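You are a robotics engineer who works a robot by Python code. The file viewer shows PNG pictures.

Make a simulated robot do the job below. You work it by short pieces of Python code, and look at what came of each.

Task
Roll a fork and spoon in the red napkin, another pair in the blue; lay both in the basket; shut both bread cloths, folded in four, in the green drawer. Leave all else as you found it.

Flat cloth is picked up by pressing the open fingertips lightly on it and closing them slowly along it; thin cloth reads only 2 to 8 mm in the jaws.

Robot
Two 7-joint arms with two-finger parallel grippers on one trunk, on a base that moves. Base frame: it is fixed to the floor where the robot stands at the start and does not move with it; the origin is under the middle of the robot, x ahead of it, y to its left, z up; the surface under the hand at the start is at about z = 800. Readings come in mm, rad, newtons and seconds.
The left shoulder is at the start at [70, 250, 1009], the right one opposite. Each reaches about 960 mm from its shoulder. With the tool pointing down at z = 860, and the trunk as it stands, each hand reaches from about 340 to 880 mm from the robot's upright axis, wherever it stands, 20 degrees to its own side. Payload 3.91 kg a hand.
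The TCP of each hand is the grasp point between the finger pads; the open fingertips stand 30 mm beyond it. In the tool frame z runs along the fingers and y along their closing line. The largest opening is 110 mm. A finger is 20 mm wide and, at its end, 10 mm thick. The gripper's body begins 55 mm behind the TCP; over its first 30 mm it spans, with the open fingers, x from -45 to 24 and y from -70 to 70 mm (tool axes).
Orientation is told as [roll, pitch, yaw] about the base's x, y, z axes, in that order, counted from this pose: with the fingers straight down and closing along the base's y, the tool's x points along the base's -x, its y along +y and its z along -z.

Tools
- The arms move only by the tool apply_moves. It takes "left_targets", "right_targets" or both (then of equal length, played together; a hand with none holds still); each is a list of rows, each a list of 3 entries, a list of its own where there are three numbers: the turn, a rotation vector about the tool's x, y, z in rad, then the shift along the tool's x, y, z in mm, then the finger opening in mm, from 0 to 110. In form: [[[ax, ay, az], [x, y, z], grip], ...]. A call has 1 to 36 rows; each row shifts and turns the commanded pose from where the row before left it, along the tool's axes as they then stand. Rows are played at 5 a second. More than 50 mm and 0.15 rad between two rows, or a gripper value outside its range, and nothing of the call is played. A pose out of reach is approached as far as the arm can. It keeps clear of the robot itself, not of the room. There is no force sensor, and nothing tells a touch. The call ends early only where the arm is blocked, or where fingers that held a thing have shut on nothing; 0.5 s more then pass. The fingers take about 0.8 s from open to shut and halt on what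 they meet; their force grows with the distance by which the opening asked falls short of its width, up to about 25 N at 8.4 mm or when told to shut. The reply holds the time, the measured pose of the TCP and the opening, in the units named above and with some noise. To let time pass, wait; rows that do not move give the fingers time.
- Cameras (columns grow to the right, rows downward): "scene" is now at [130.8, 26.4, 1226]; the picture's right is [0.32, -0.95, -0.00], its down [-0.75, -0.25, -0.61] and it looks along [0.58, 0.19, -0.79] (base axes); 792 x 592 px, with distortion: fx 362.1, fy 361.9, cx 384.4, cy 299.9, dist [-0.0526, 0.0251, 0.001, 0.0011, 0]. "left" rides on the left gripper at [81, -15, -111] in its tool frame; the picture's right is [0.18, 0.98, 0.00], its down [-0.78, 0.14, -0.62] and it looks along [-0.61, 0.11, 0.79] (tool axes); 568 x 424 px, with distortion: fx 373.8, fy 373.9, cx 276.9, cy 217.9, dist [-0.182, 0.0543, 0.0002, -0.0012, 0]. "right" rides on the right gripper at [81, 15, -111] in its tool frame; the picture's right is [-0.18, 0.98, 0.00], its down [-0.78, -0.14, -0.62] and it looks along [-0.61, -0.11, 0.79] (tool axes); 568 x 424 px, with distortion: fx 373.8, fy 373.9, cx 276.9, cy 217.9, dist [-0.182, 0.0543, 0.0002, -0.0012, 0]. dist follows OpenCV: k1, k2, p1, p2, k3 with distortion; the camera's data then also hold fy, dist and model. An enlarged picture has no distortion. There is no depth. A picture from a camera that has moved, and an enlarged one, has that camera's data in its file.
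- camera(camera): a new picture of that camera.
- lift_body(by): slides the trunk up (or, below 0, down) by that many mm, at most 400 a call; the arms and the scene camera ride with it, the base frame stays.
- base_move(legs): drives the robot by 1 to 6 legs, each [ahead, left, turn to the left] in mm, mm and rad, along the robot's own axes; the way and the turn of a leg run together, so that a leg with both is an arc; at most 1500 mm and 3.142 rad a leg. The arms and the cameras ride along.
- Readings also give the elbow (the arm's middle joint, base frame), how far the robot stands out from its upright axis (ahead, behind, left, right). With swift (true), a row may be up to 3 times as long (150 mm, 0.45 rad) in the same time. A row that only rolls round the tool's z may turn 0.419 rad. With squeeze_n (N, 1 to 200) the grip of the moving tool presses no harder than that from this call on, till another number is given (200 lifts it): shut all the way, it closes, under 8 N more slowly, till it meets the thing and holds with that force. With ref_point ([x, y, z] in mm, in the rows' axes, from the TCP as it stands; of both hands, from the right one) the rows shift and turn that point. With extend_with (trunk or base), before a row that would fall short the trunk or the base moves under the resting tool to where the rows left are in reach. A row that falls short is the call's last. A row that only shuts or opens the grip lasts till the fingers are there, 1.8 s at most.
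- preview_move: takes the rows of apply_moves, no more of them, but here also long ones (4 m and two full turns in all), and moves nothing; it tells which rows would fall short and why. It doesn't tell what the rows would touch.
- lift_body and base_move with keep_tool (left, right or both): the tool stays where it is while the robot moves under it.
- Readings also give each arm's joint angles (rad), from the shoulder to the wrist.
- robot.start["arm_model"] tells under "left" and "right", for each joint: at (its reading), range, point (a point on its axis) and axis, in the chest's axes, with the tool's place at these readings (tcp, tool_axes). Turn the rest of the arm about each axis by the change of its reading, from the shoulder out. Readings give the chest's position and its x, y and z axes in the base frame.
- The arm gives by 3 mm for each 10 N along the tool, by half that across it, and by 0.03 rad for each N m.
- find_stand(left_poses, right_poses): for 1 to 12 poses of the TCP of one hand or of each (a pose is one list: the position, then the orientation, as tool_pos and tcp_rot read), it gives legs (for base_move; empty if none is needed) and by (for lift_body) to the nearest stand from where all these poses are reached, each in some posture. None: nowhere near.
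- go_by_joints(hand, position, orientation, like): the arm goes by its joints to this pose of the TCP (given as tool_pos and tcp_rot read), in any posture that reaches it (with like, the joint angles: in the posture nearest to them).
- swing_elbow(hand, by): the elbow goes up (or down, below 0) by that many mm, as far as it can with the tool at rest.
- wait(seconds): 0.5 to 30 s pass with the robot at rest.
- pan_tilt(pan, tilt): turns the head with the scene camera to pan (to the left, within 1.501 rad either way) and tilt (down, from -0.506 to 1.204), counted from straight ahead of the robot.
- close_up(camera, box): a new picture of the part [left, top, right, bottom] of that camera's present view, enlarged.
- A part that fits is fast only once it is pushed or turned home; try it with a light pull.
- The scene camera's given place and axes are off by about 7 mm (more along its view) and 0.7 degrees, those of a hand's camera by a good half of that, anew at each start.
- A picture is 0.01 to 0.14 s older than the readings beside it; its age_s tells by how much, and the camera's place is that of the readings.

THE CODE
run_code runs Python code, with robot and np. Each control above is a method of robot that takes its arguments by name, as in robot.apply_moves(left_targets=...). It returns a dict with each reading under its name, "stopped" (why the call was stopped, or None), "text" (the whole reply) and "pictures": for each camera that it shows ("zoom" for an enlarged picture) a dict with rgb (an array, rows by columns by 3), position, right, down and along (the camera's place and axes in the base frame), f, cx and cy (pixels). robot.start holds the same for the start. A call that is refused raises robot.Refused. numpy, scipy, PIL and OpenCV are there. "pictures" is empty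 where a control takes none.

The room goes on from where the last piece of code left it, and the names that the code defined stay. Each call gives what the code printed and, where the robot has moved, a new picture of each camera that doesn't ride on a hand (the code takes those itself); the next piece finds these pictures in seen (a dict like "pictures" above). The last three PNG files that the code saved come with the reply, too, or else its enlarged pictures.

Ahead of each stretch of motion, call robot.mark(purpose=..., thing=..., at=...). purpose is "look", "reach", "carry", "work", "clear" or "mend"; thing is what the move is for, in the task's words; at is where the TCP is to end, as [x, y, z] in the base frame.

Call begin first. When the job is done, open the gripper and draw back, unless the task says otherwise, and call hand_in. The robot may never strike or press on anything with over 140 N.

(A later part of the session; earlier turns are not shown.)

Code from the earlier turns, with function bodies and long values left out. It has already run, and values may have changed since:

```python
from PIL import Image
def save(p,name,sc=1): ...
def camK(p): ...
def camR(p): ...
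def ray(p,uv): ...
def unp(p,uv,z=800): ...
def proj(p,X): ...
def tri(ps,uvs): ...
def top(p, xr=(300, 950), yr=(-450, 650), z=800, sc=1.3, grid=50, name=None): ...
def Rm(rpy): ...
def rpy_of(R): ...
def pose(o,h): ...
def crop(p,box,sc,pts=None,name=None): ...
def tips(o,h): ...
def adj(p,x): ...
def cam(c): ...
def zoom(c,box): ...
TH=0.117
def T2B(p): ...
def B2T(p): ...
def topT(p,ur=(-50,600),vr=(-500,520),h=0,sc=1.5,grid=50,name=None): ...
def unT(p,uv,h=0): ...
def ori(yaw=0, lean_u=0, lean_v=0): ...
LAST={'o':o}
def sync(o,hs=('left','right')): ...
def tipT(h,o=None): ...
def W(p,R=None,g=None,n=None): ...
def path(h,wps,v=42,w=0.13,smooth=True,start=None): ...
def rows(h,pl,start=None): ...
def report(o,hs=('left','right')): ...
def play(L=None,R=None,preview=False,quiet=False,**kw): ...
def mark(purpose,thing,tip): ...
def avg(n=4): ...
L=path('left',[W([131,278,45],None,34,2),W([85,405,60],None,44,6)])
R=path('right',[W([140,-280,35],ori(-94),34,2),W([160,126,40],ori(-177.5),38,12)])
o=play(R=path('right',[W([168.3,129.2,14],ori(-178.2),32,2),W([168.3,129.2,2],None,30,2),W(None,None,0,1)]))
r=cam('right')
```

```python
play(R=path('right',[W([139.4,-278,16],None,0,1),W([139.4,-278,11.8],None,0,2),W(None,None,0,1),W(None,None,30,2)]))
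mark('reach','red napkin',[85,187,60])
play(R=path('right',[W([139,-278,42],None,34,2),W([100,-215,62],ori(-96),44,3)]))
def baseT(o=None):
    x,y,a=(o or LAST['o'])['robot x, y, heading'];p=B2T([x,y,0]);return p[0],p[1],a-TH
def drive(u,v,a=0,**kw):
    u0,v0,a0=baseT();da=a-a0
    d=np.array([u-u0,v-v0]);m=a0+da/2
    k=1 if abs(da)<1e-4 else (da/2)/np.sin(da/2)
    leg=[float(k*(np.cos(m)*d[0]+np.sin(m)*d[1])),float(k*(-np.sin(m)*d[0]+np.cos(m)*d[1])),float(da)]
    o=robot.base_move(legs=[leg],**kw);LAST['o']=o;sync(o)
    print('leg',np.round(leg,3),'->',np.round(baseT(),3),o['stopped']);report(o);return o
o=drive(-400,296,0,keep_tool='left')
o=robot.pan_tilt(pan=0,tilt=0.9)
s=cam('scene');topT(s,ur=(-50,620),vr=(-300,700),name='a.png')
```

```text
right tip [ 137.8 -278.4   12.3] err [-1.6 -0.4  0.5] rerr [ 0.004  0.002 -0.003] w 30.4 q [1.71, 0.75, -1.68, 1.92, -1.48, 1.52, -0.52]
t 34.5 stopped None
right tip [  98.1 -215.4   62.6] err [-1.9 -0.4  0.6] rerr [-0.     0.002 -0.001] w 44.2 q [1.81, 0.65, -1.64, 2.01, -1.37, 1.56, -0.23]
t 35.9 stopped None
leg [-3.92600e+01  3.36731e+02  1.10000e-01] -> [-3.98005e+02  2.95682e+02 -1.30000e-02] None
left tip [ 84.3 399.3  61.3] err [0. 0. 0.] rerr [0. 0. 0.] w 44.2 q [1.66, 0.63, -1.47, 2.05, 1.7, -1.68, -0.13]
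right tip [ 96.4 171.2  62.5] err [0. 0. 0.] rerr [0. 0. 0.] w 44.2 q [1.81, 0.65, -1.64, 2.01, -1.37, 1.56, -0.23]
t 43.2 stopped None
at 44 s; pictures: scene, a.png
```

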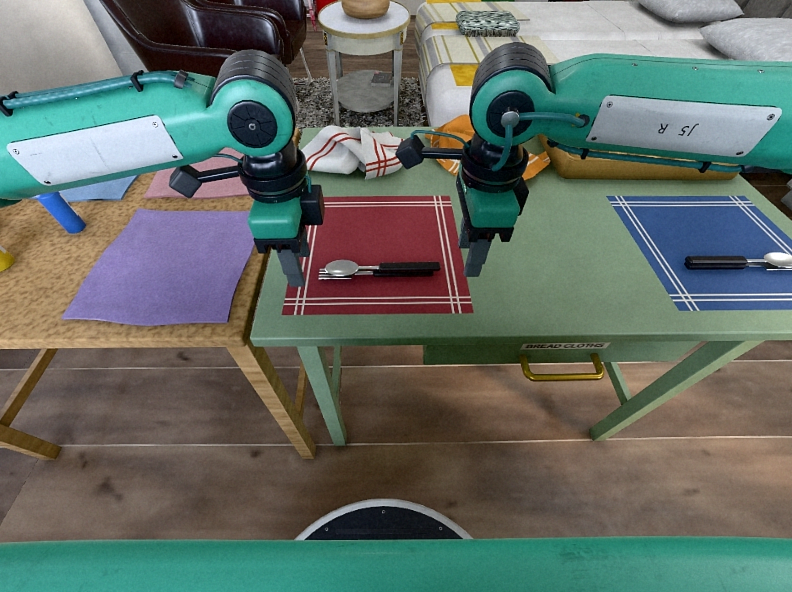

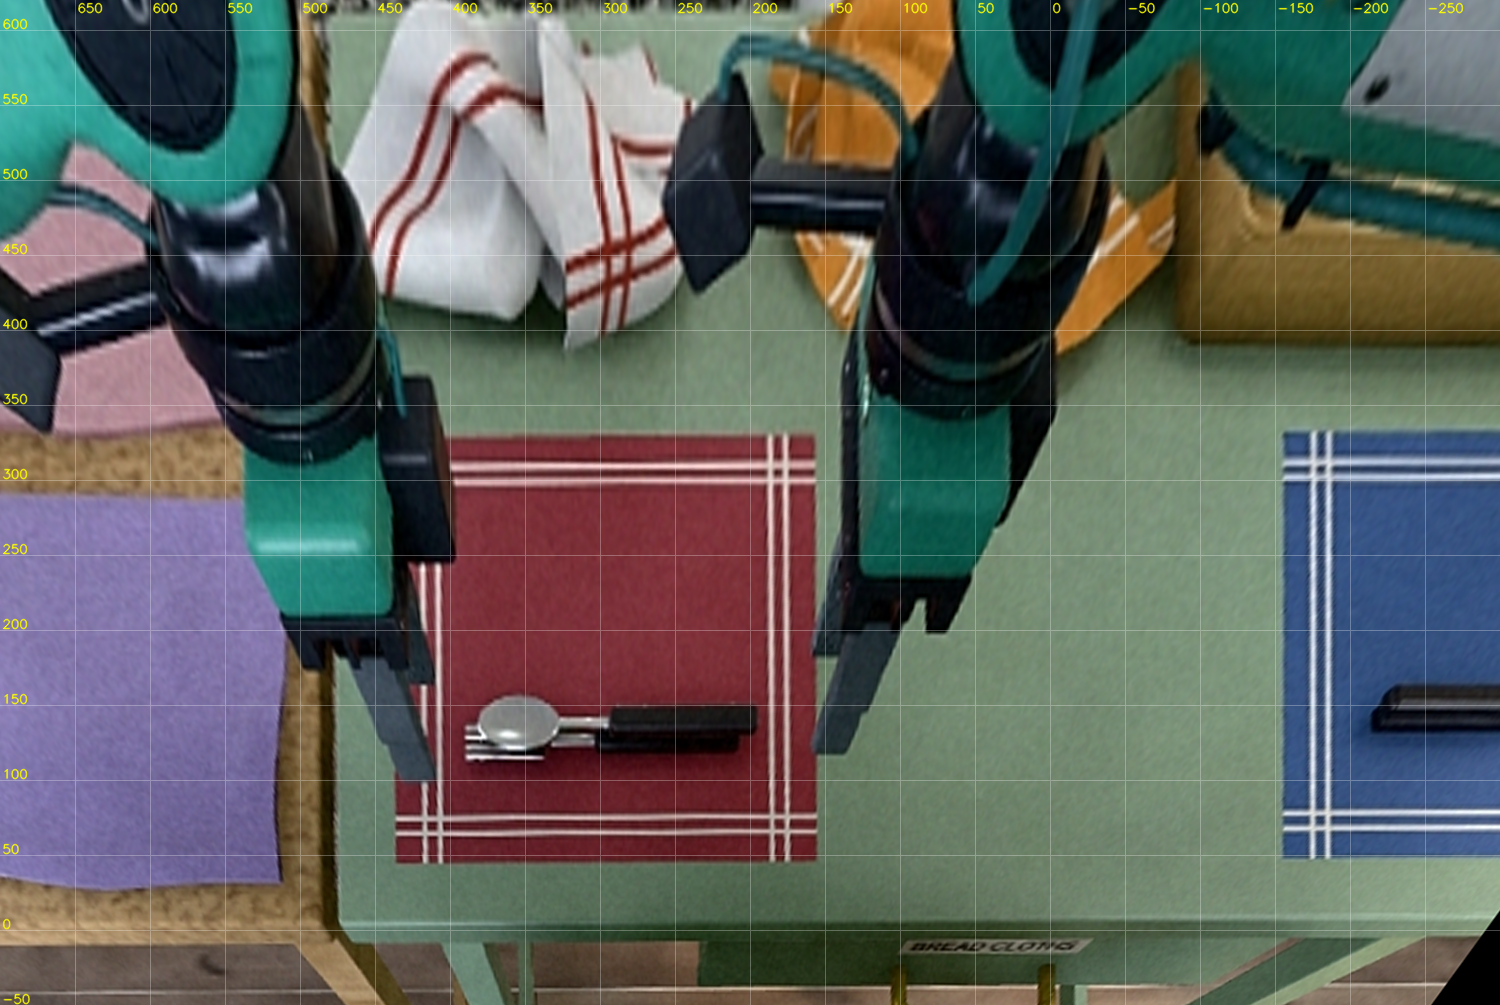

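```python
l=cam('left');r=cam('right')
a=topT(l,ur=(0,200),vr=(290,500),h=0,sc=3.5,grid=10);b=topT(r,ur=(0,200),vr=(80,290),h=0,sc=3.5,grid=10)
Image.fromarray(np.hstack([a,b])).save('a.png')
```

```text
at 44 s; pictures: a.png
```

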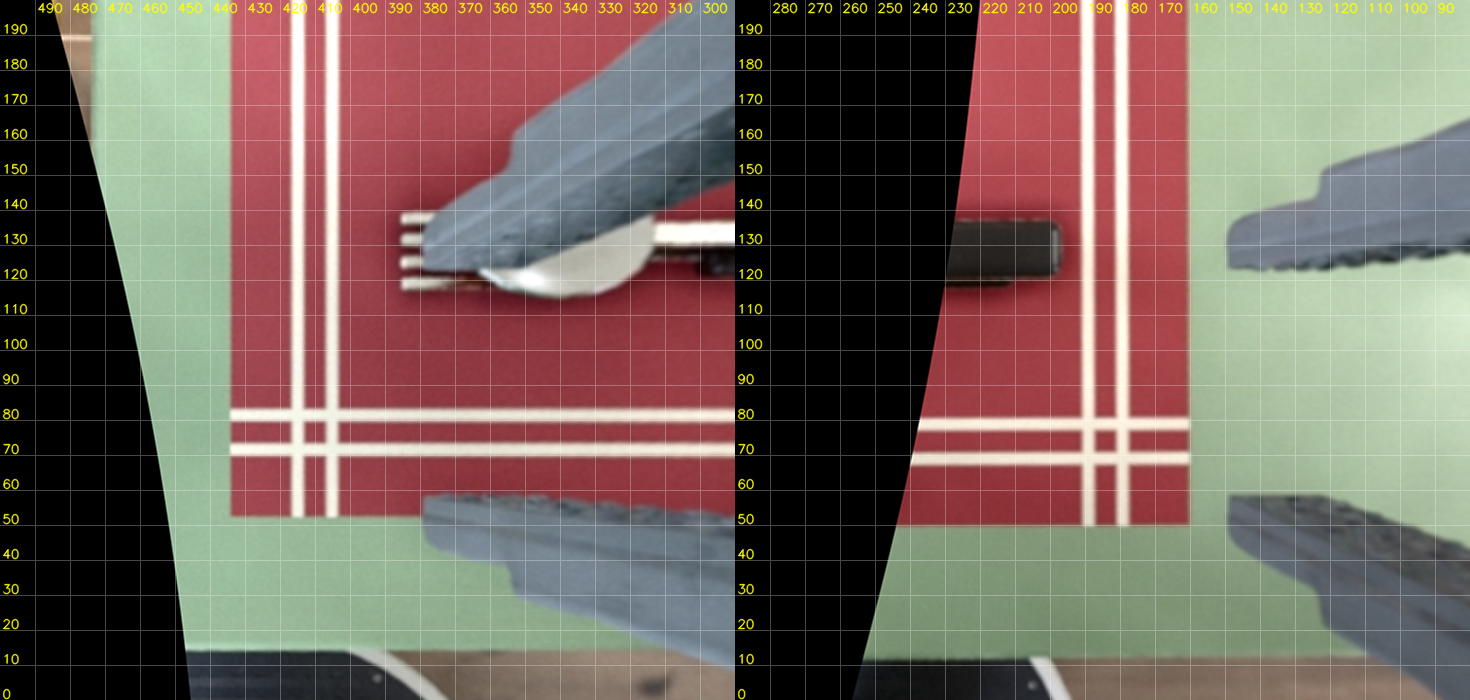

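```python
mark('reach','red napkin',[72,405,-2])
L=path('left',[W([72.5,406,16],ori(-90),42,3),W([72.5,406,3],None,42,1),W([72.5,406,-2.5],None,42,2)])
R=path('right',[W([70.5,184,16],ori(-90),42,3),W([70.5,184,3],None,42,1),W([70.5,184,-2.5],None,42,2)])
play(L,R)
def hands(name='a.png',sc=1.4):
    l=cam('left');r=cam('right')
    im=np.hstack([l['rgb'],r['rgb']]);save(im,name,sc);return l,r
l,r=hands()
```

```text
left tip [ 7.250e+01  4.059e+02 -2.000e-01] err [ 0.  -0.1  2.3] rerr [ 0.003 -0.006 -0.002] w 41.3 q [1.56, 0.66, -1.52, 2.11, 1.58, -1.61, -0.12]
right tip [ 70.1 184.7   0.9] err [-0.4  0.7  3.4] rerr [0.002 0.    0.002] w 41.3 q [1.71, 0.63, -1.69, 2.1, -1.49, 1.48, -0.13]
t 45.6 stopped None
at 46 s; pictures: scene, a.png
```

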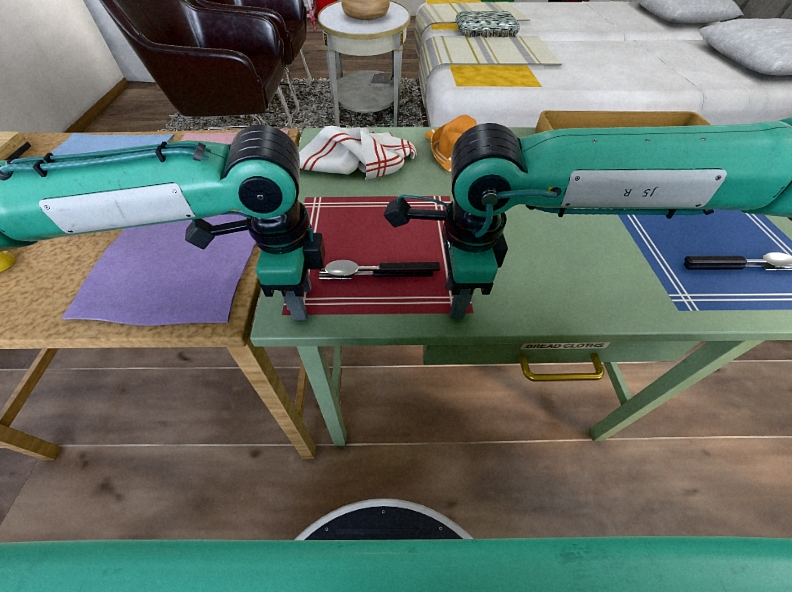

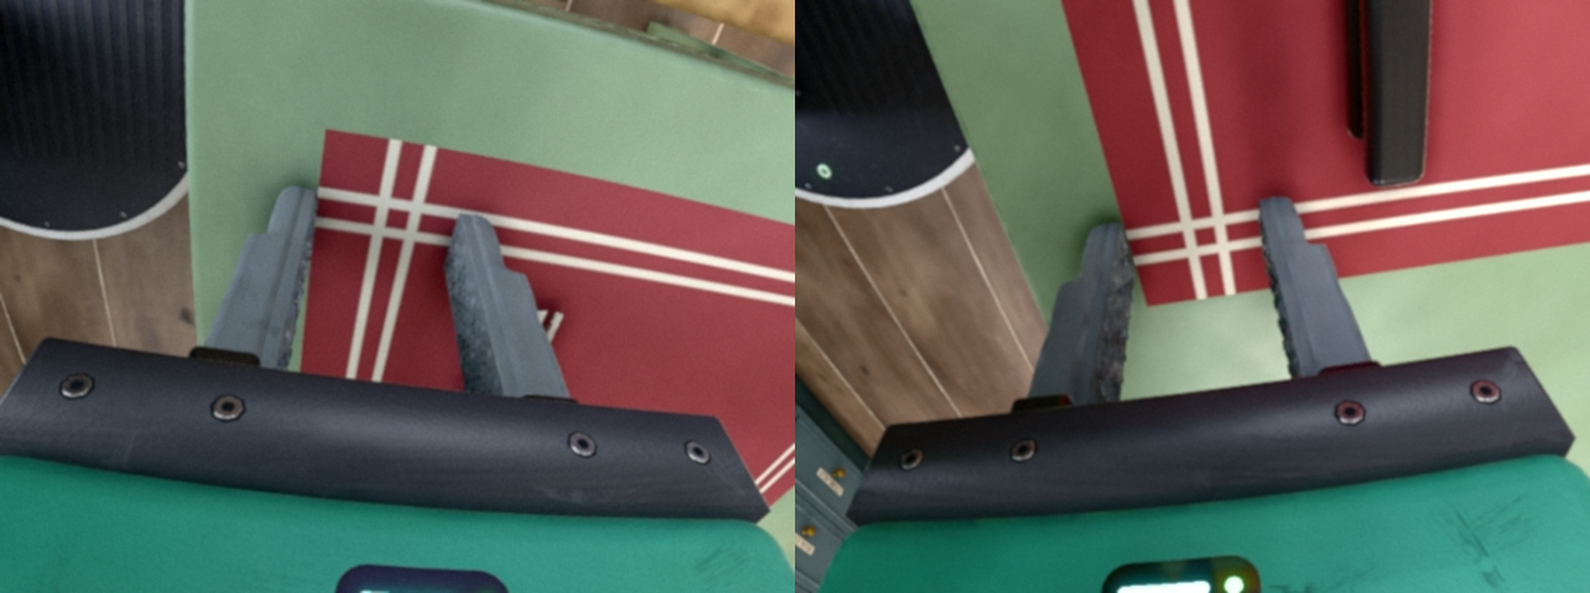

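```python
mark('work','red napkin',[93,406,-3])
L=path('left',[W([82.5,406,-3],None,22,4)])
R=path('right',[W([80.5,184,-2],None,22,4)])
play(L,R,squeeze_n=200)
l,r=hands()
save(zoom('scene',[260,220,500,340]),'b.png',2)
```

```text
left tip [ 8.160e+01  4.057e+02 -1.000e-01] err [-0.9 -0.3  2.9] rerr [ 0.002  0.002 -0.003] w 21.1 q [1.56, 0.65, -1.52, 2.08, 1.58, -1.61, -0.14]
right tip [ 79.5 184.4   0.7] err [-1.   0.4  2.7] rerr [0.003 0.    0.002] w 21.1 q [1.71, 0.63, -1.69, 2.07, -1.49, 1.48, -0.15]
t 46.9 stopped None
at 47 s; pictures: scene, a.png, b.png
```

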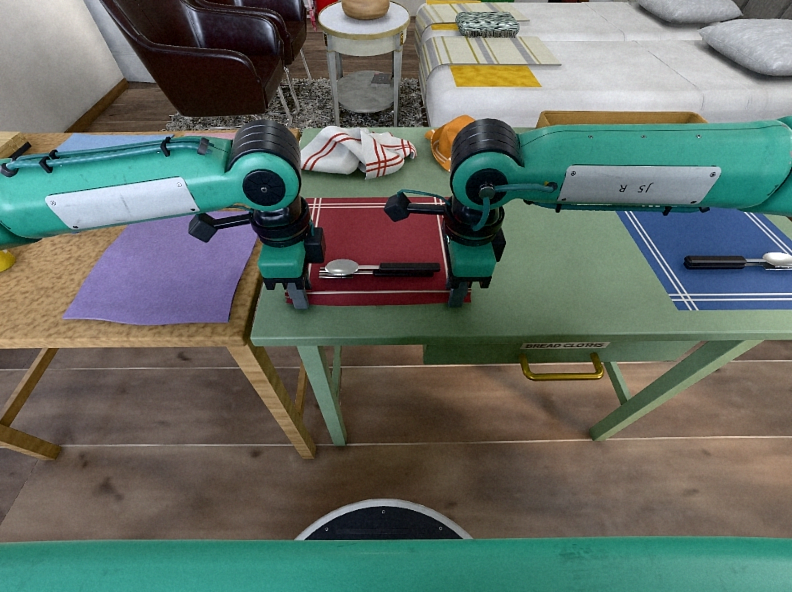

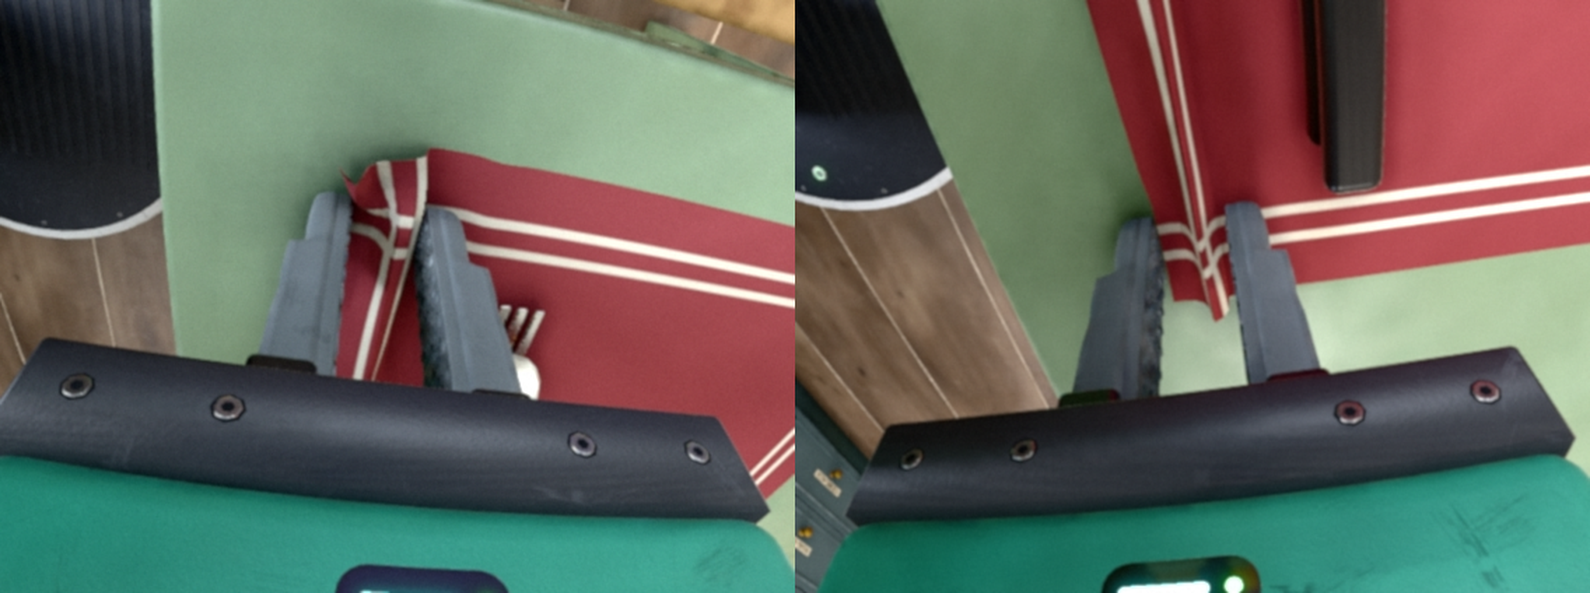

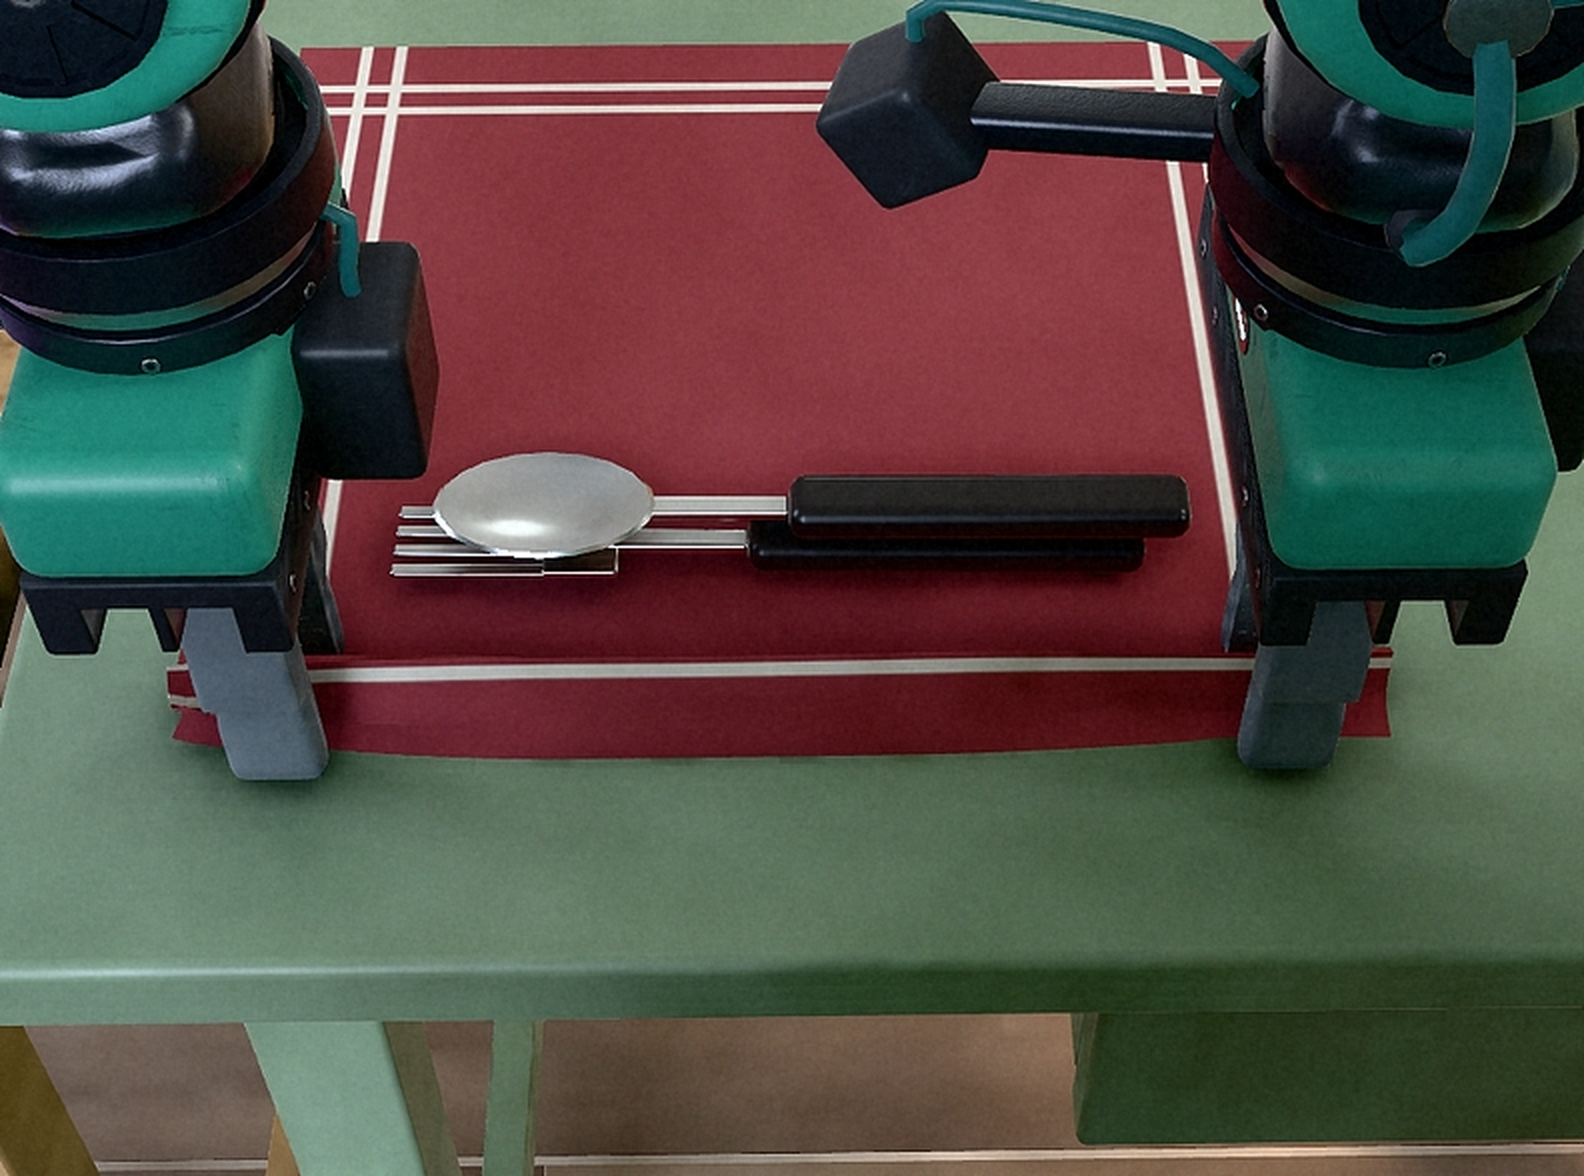

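```python
L=path('left',[W([91.5,406,-2.6],None,4,3),W([92,406,-2],None,0,1),W(None,None,0,1)])
R=path('right',[W([89.5,184,-1.6],None,4,3),W([90,184,-1],None,0,1),W(None,None,0,1)])
play(L,R)
l,r=hands()
save(zoom('scene',[260,220,500,340]),'b.png',2)
```

```text
left tip [ 9.18e+01  4.06e+02 -2.00e-01] err [-0.2  0.   1.8] rerr [ 0.002 -0.002 -0.003] w 1.9 q [1.56, 0.65, -1.52, 2.05, 1.58, -1.61, -0.17]
right tip [ 89.6 184.4   0.7] err [-0.4  0.4  1.7] rerr [-0.     0.002  0.002] w 1.9 q [1.71, 0.62, -1.69, 2.04, -1.49, 1.49, -0.17]
t 48.2 stopped None
at 48 s; pictures: scene, a.png, b.png
```

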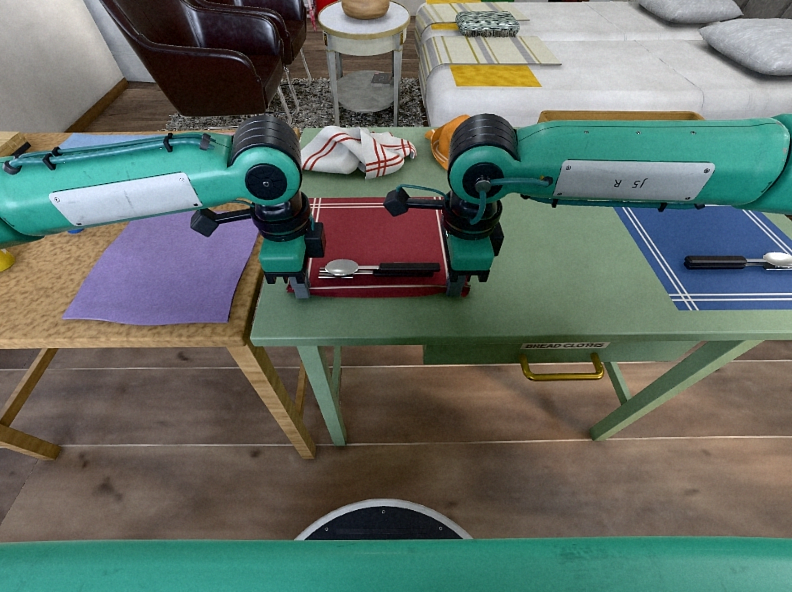

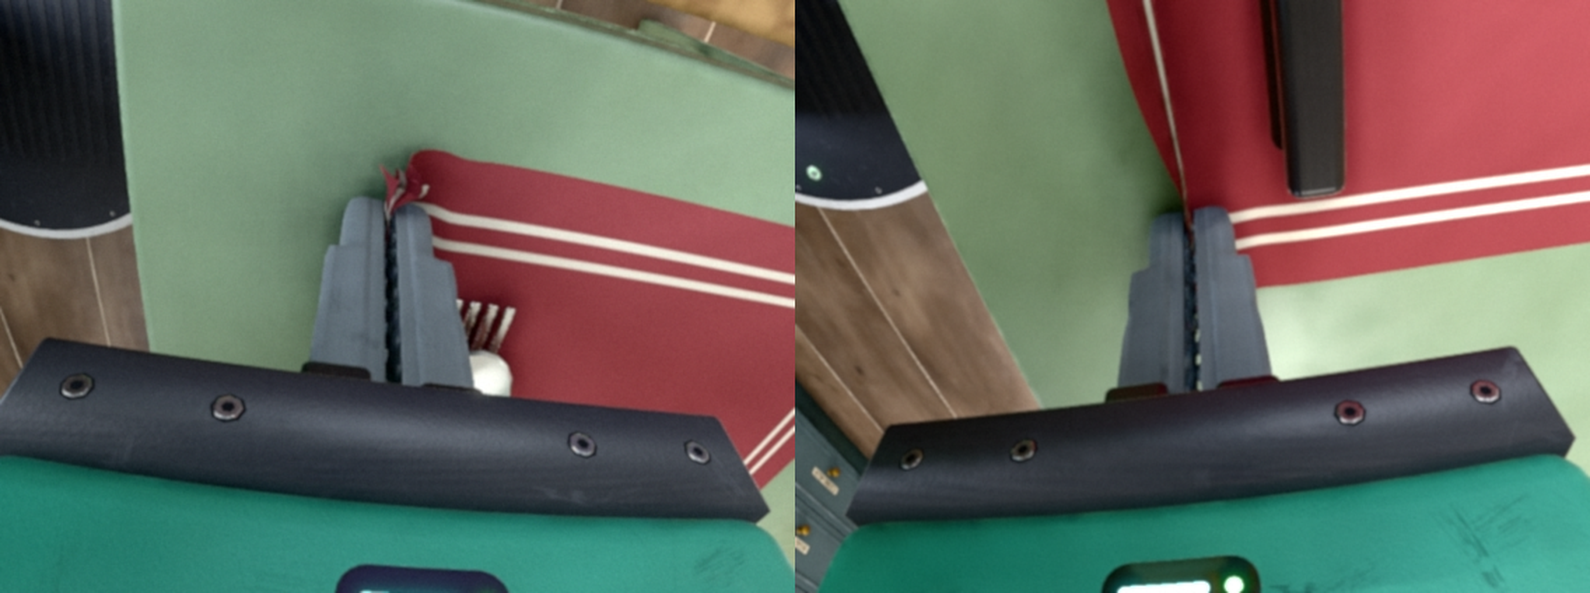

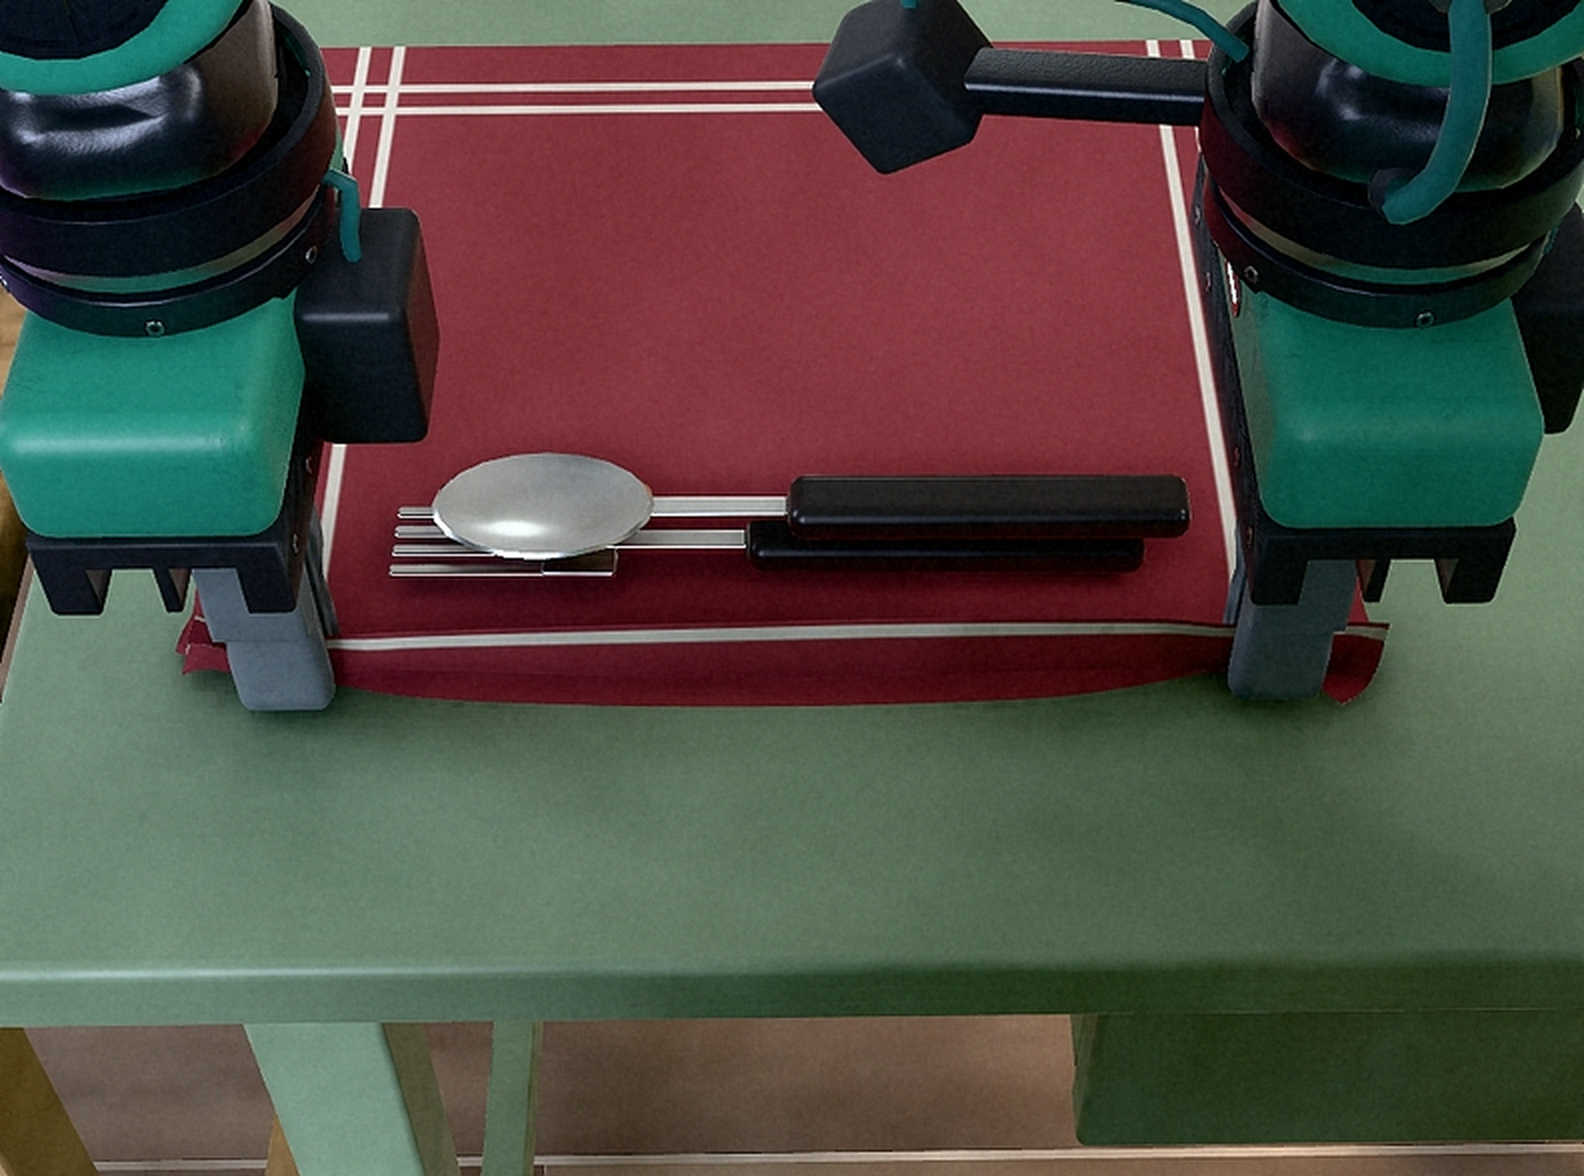

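```python
mark('work','red napkin',[120,406,24])
def both(wps,vl,vr,dl=(0,0),dr=(0,0),**kw):
    # wps: (u,h,lean,grip,n)
    L=path('left',[W([u+dl[0],vl,h+dl[1]],ori(-90,le),g,n) for u,h,le,g,n in wps],**kw)
    R=path('right',[W([u+dr[0],vr,h+dr[1]],ori(-90,le),g,n) for u,h,le,g,n in wps],**kw)
    return L,R
L,R=both([(98,12,-12,0,2),(108,21,-28,0,2),(120,24,-45,0,3)],406,184,dr=(-2,1))
play(L,R,preview=True)
play(L,R)
l,r=hands()
save(zoom('scene',[260,200,500,340]),'b.png',2)
```

```text
7 rows {'left': (np.float64(9.8), np.float64(0.14)), 'right': (np.float64(9.8), np.float64(0.14))} every row is in reach
left tip [120.5 407.7  22.8] err [ 0.5  1.7 -1.2] rerr [ 0.002 -0.003  0.002] w 1.9 q [1.59, 0.46, -1.67, 1.42, 2.26, -1.91, -0.51]
right tip [118.  184.7  24.5] err [ 0.   0.7 -0.5] rerr [ 0.    -0.001 -0.   ] w 1.9 q [1.65, 0.42, -1.76, 1.4, -0.82, 1.87, -0.56]
t 50.8 stopped None
at 51 s; pictures: scene, a.png, b.png
```

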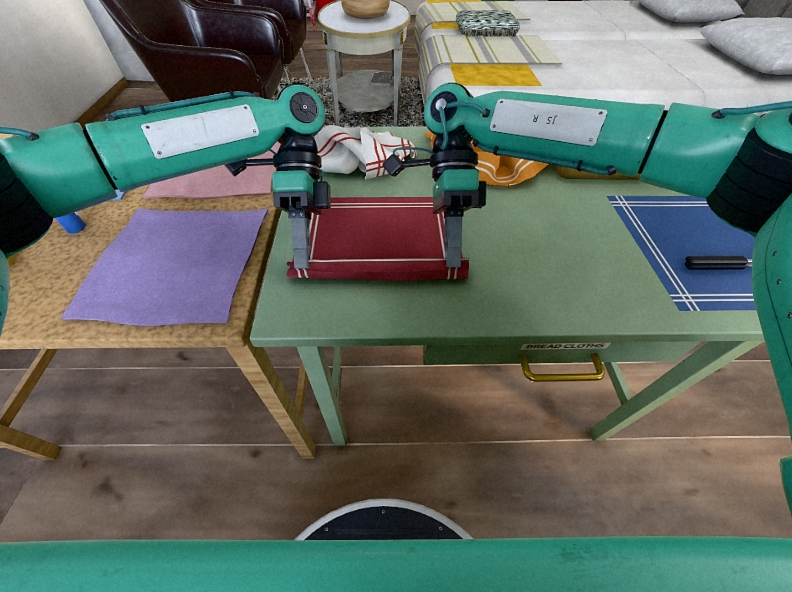

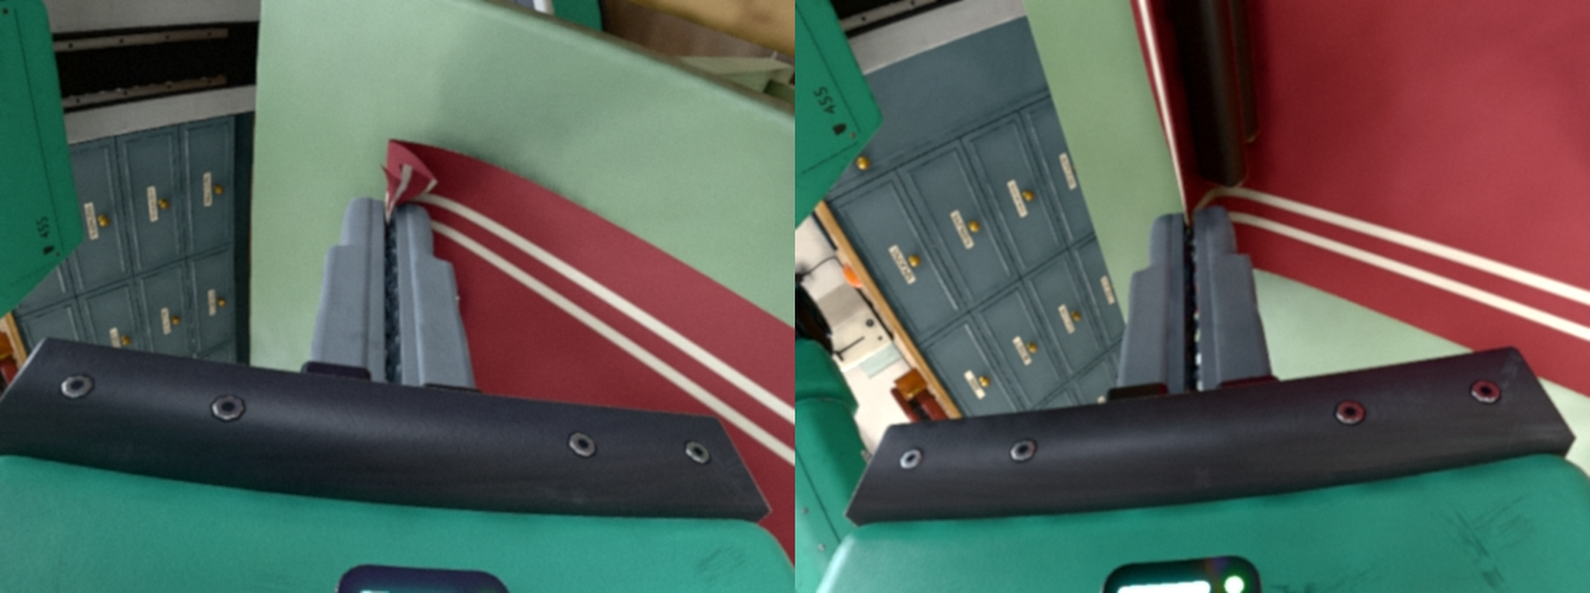

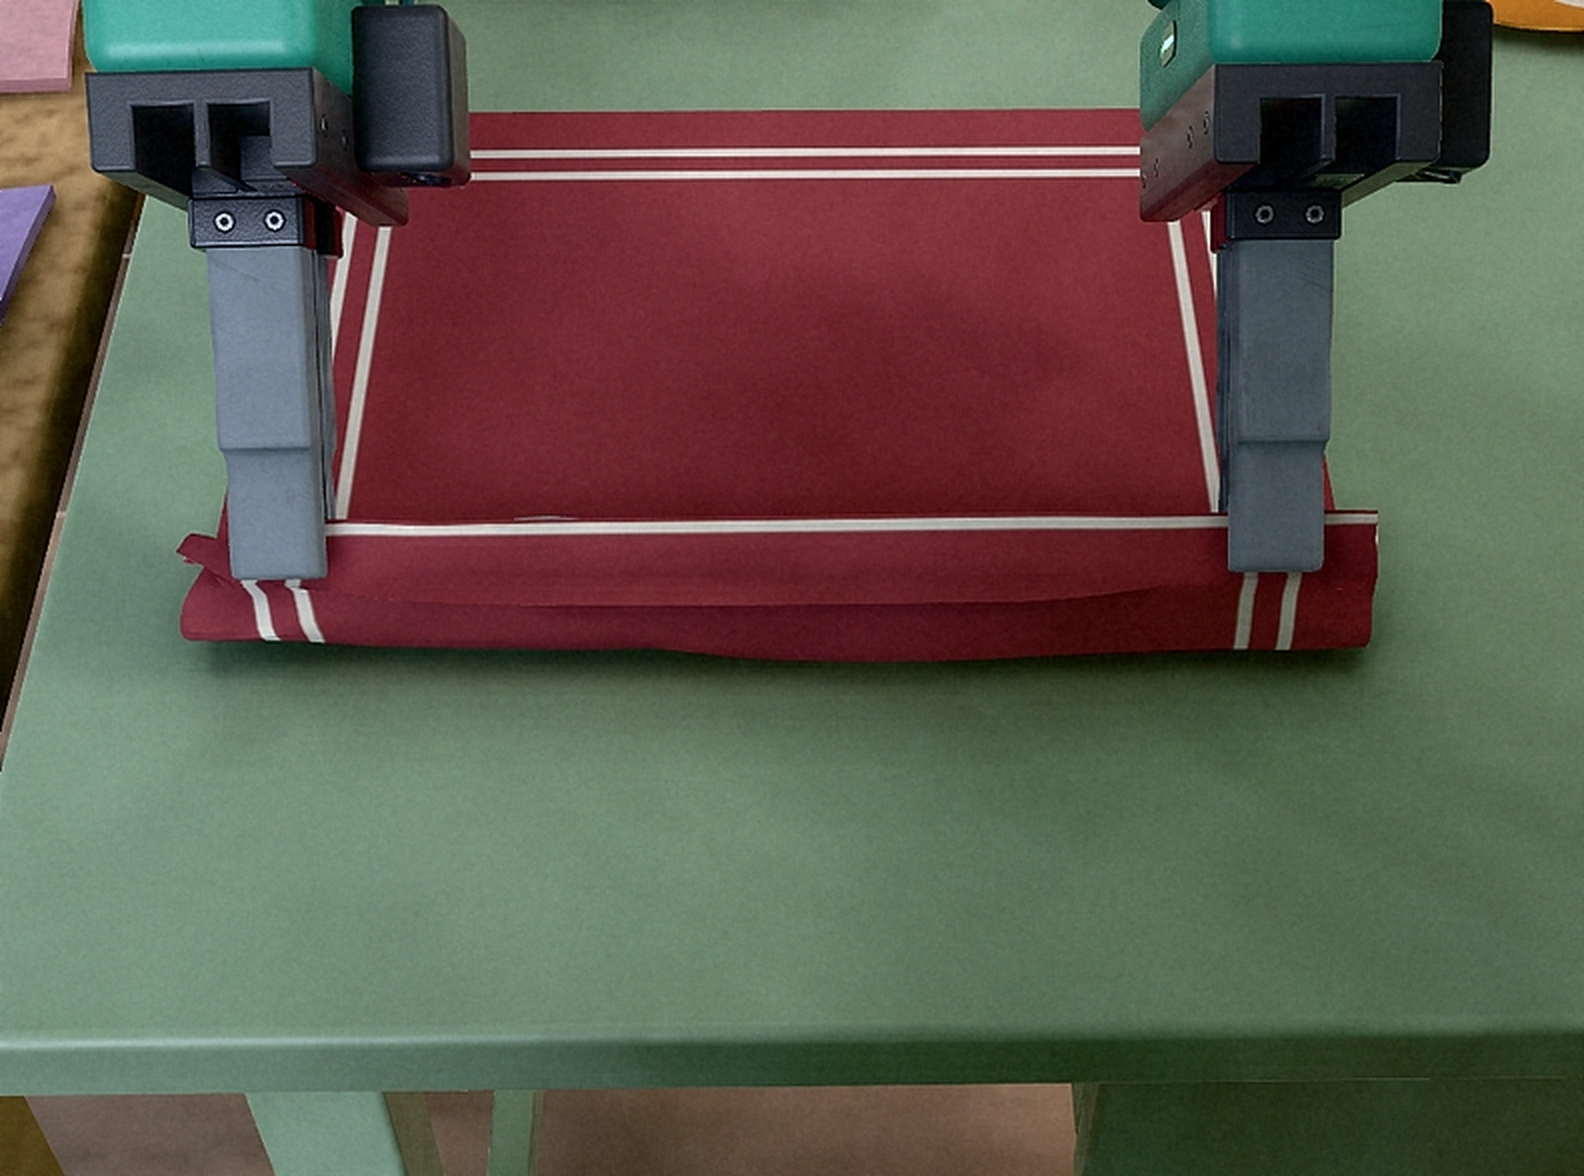

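```python
zl=zoom('left',[210,50,400,190]);zr=zoom('right',[200,0,440,180])
save(np.hstack([zl['rgb'][:415],zr['rgb'][:415]]),'a.png',1.4)
s=cam('scene')
topT(s,ur=(60,240),vr=(140,460),h=10,sc=4,grid=10,name='b.png')
```

```text
at 51 s; pictures: a.png, b.png
```

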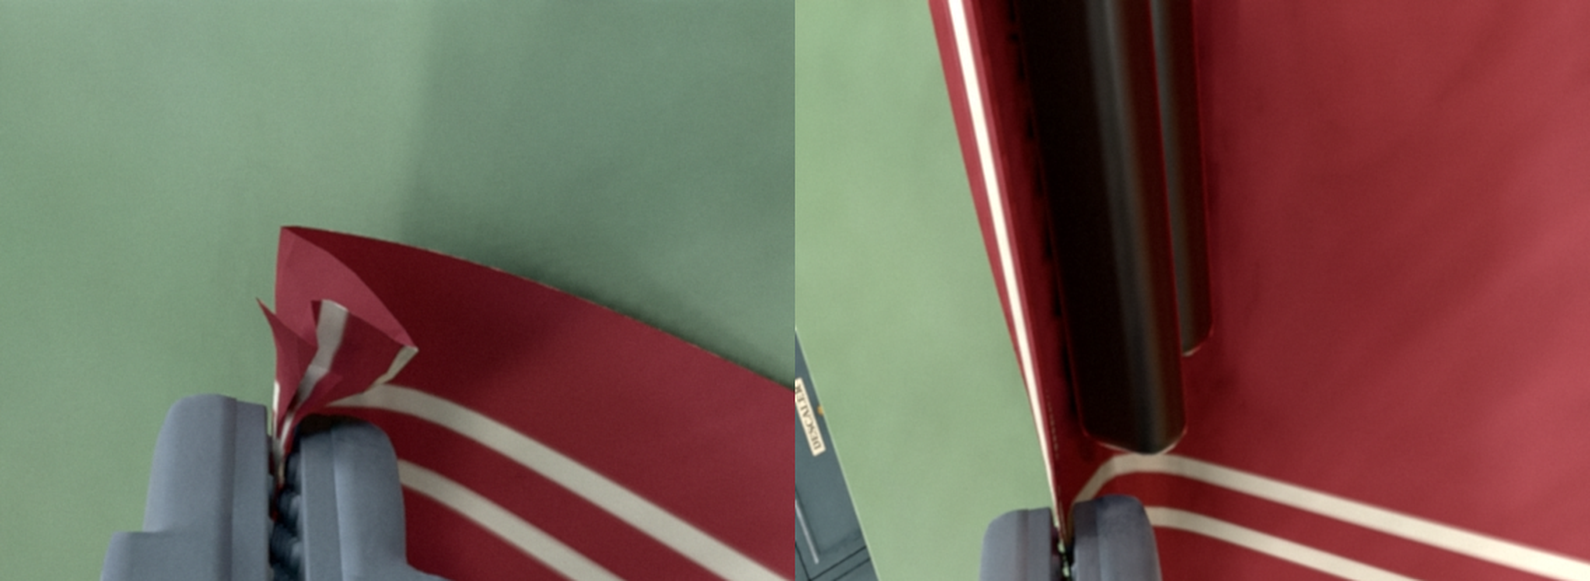

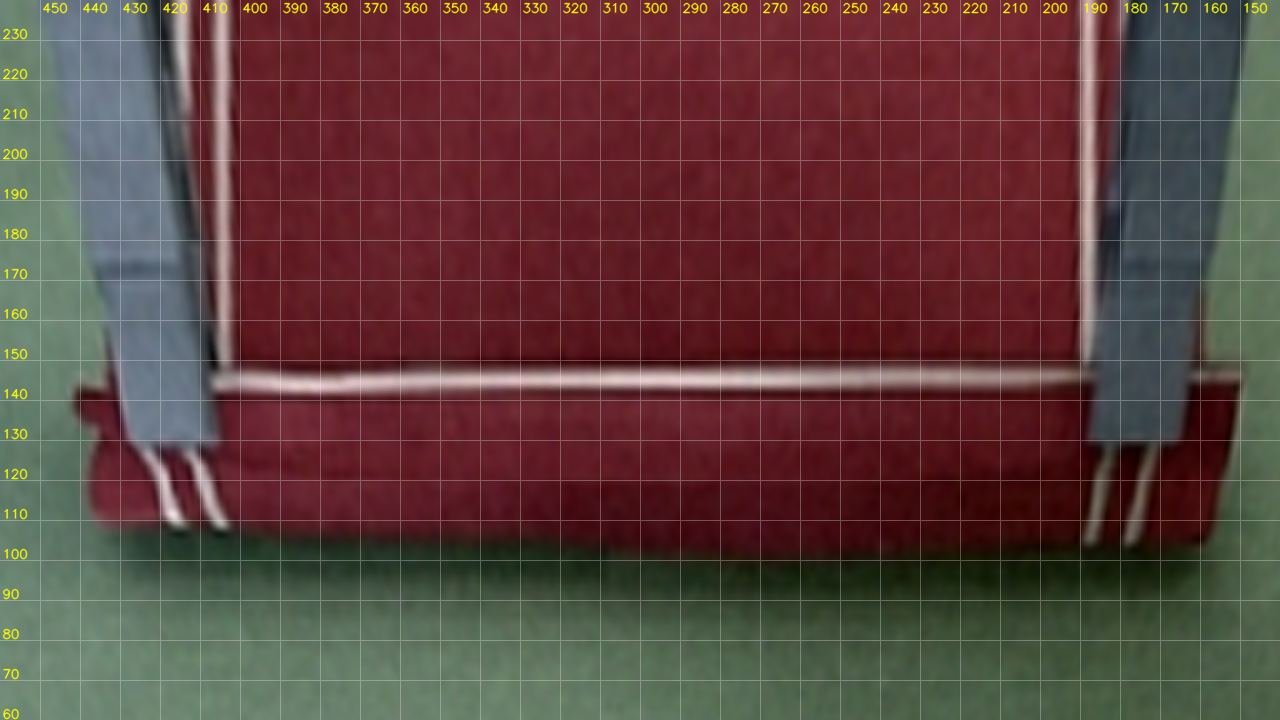

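```python
def nearpad(u,h,le,g,n):
    a=np.radians(le);return (u+g/2*np.cos(a),h+g/2*np.sin(a),le,g,n)
L,R=both([(125,24,-45,0,1),nearpad(125,25,-38,14,2),nearpad(126,25,-27,30,2)],406,184,dr=(-2,0))
play(L,R)
l,r=hands()
save(zoom('scene',[260,200,500,340]),'b.png',2)
```

```text
left tip [139.2 406.8  17.1] err [-0.1  0.8 -1.1] rerr [-0.003 -0.002 -0.002] w 29.4 q [1.66, 0.51, -1.68, 1.56, 2.06, -1.74, -0.5]
right tip [136.2 185.1  18.4] err [-1.2  1.1  0.2] rerr [-0.002 -0.003 -0.   ] w 30.1 q [1.73, 0.47, -1.77, 1.56, -1.03, 1.68, -0.52]
t 53.0 stopped None
at 53 s; pictures: scene, a.png, b.png
```

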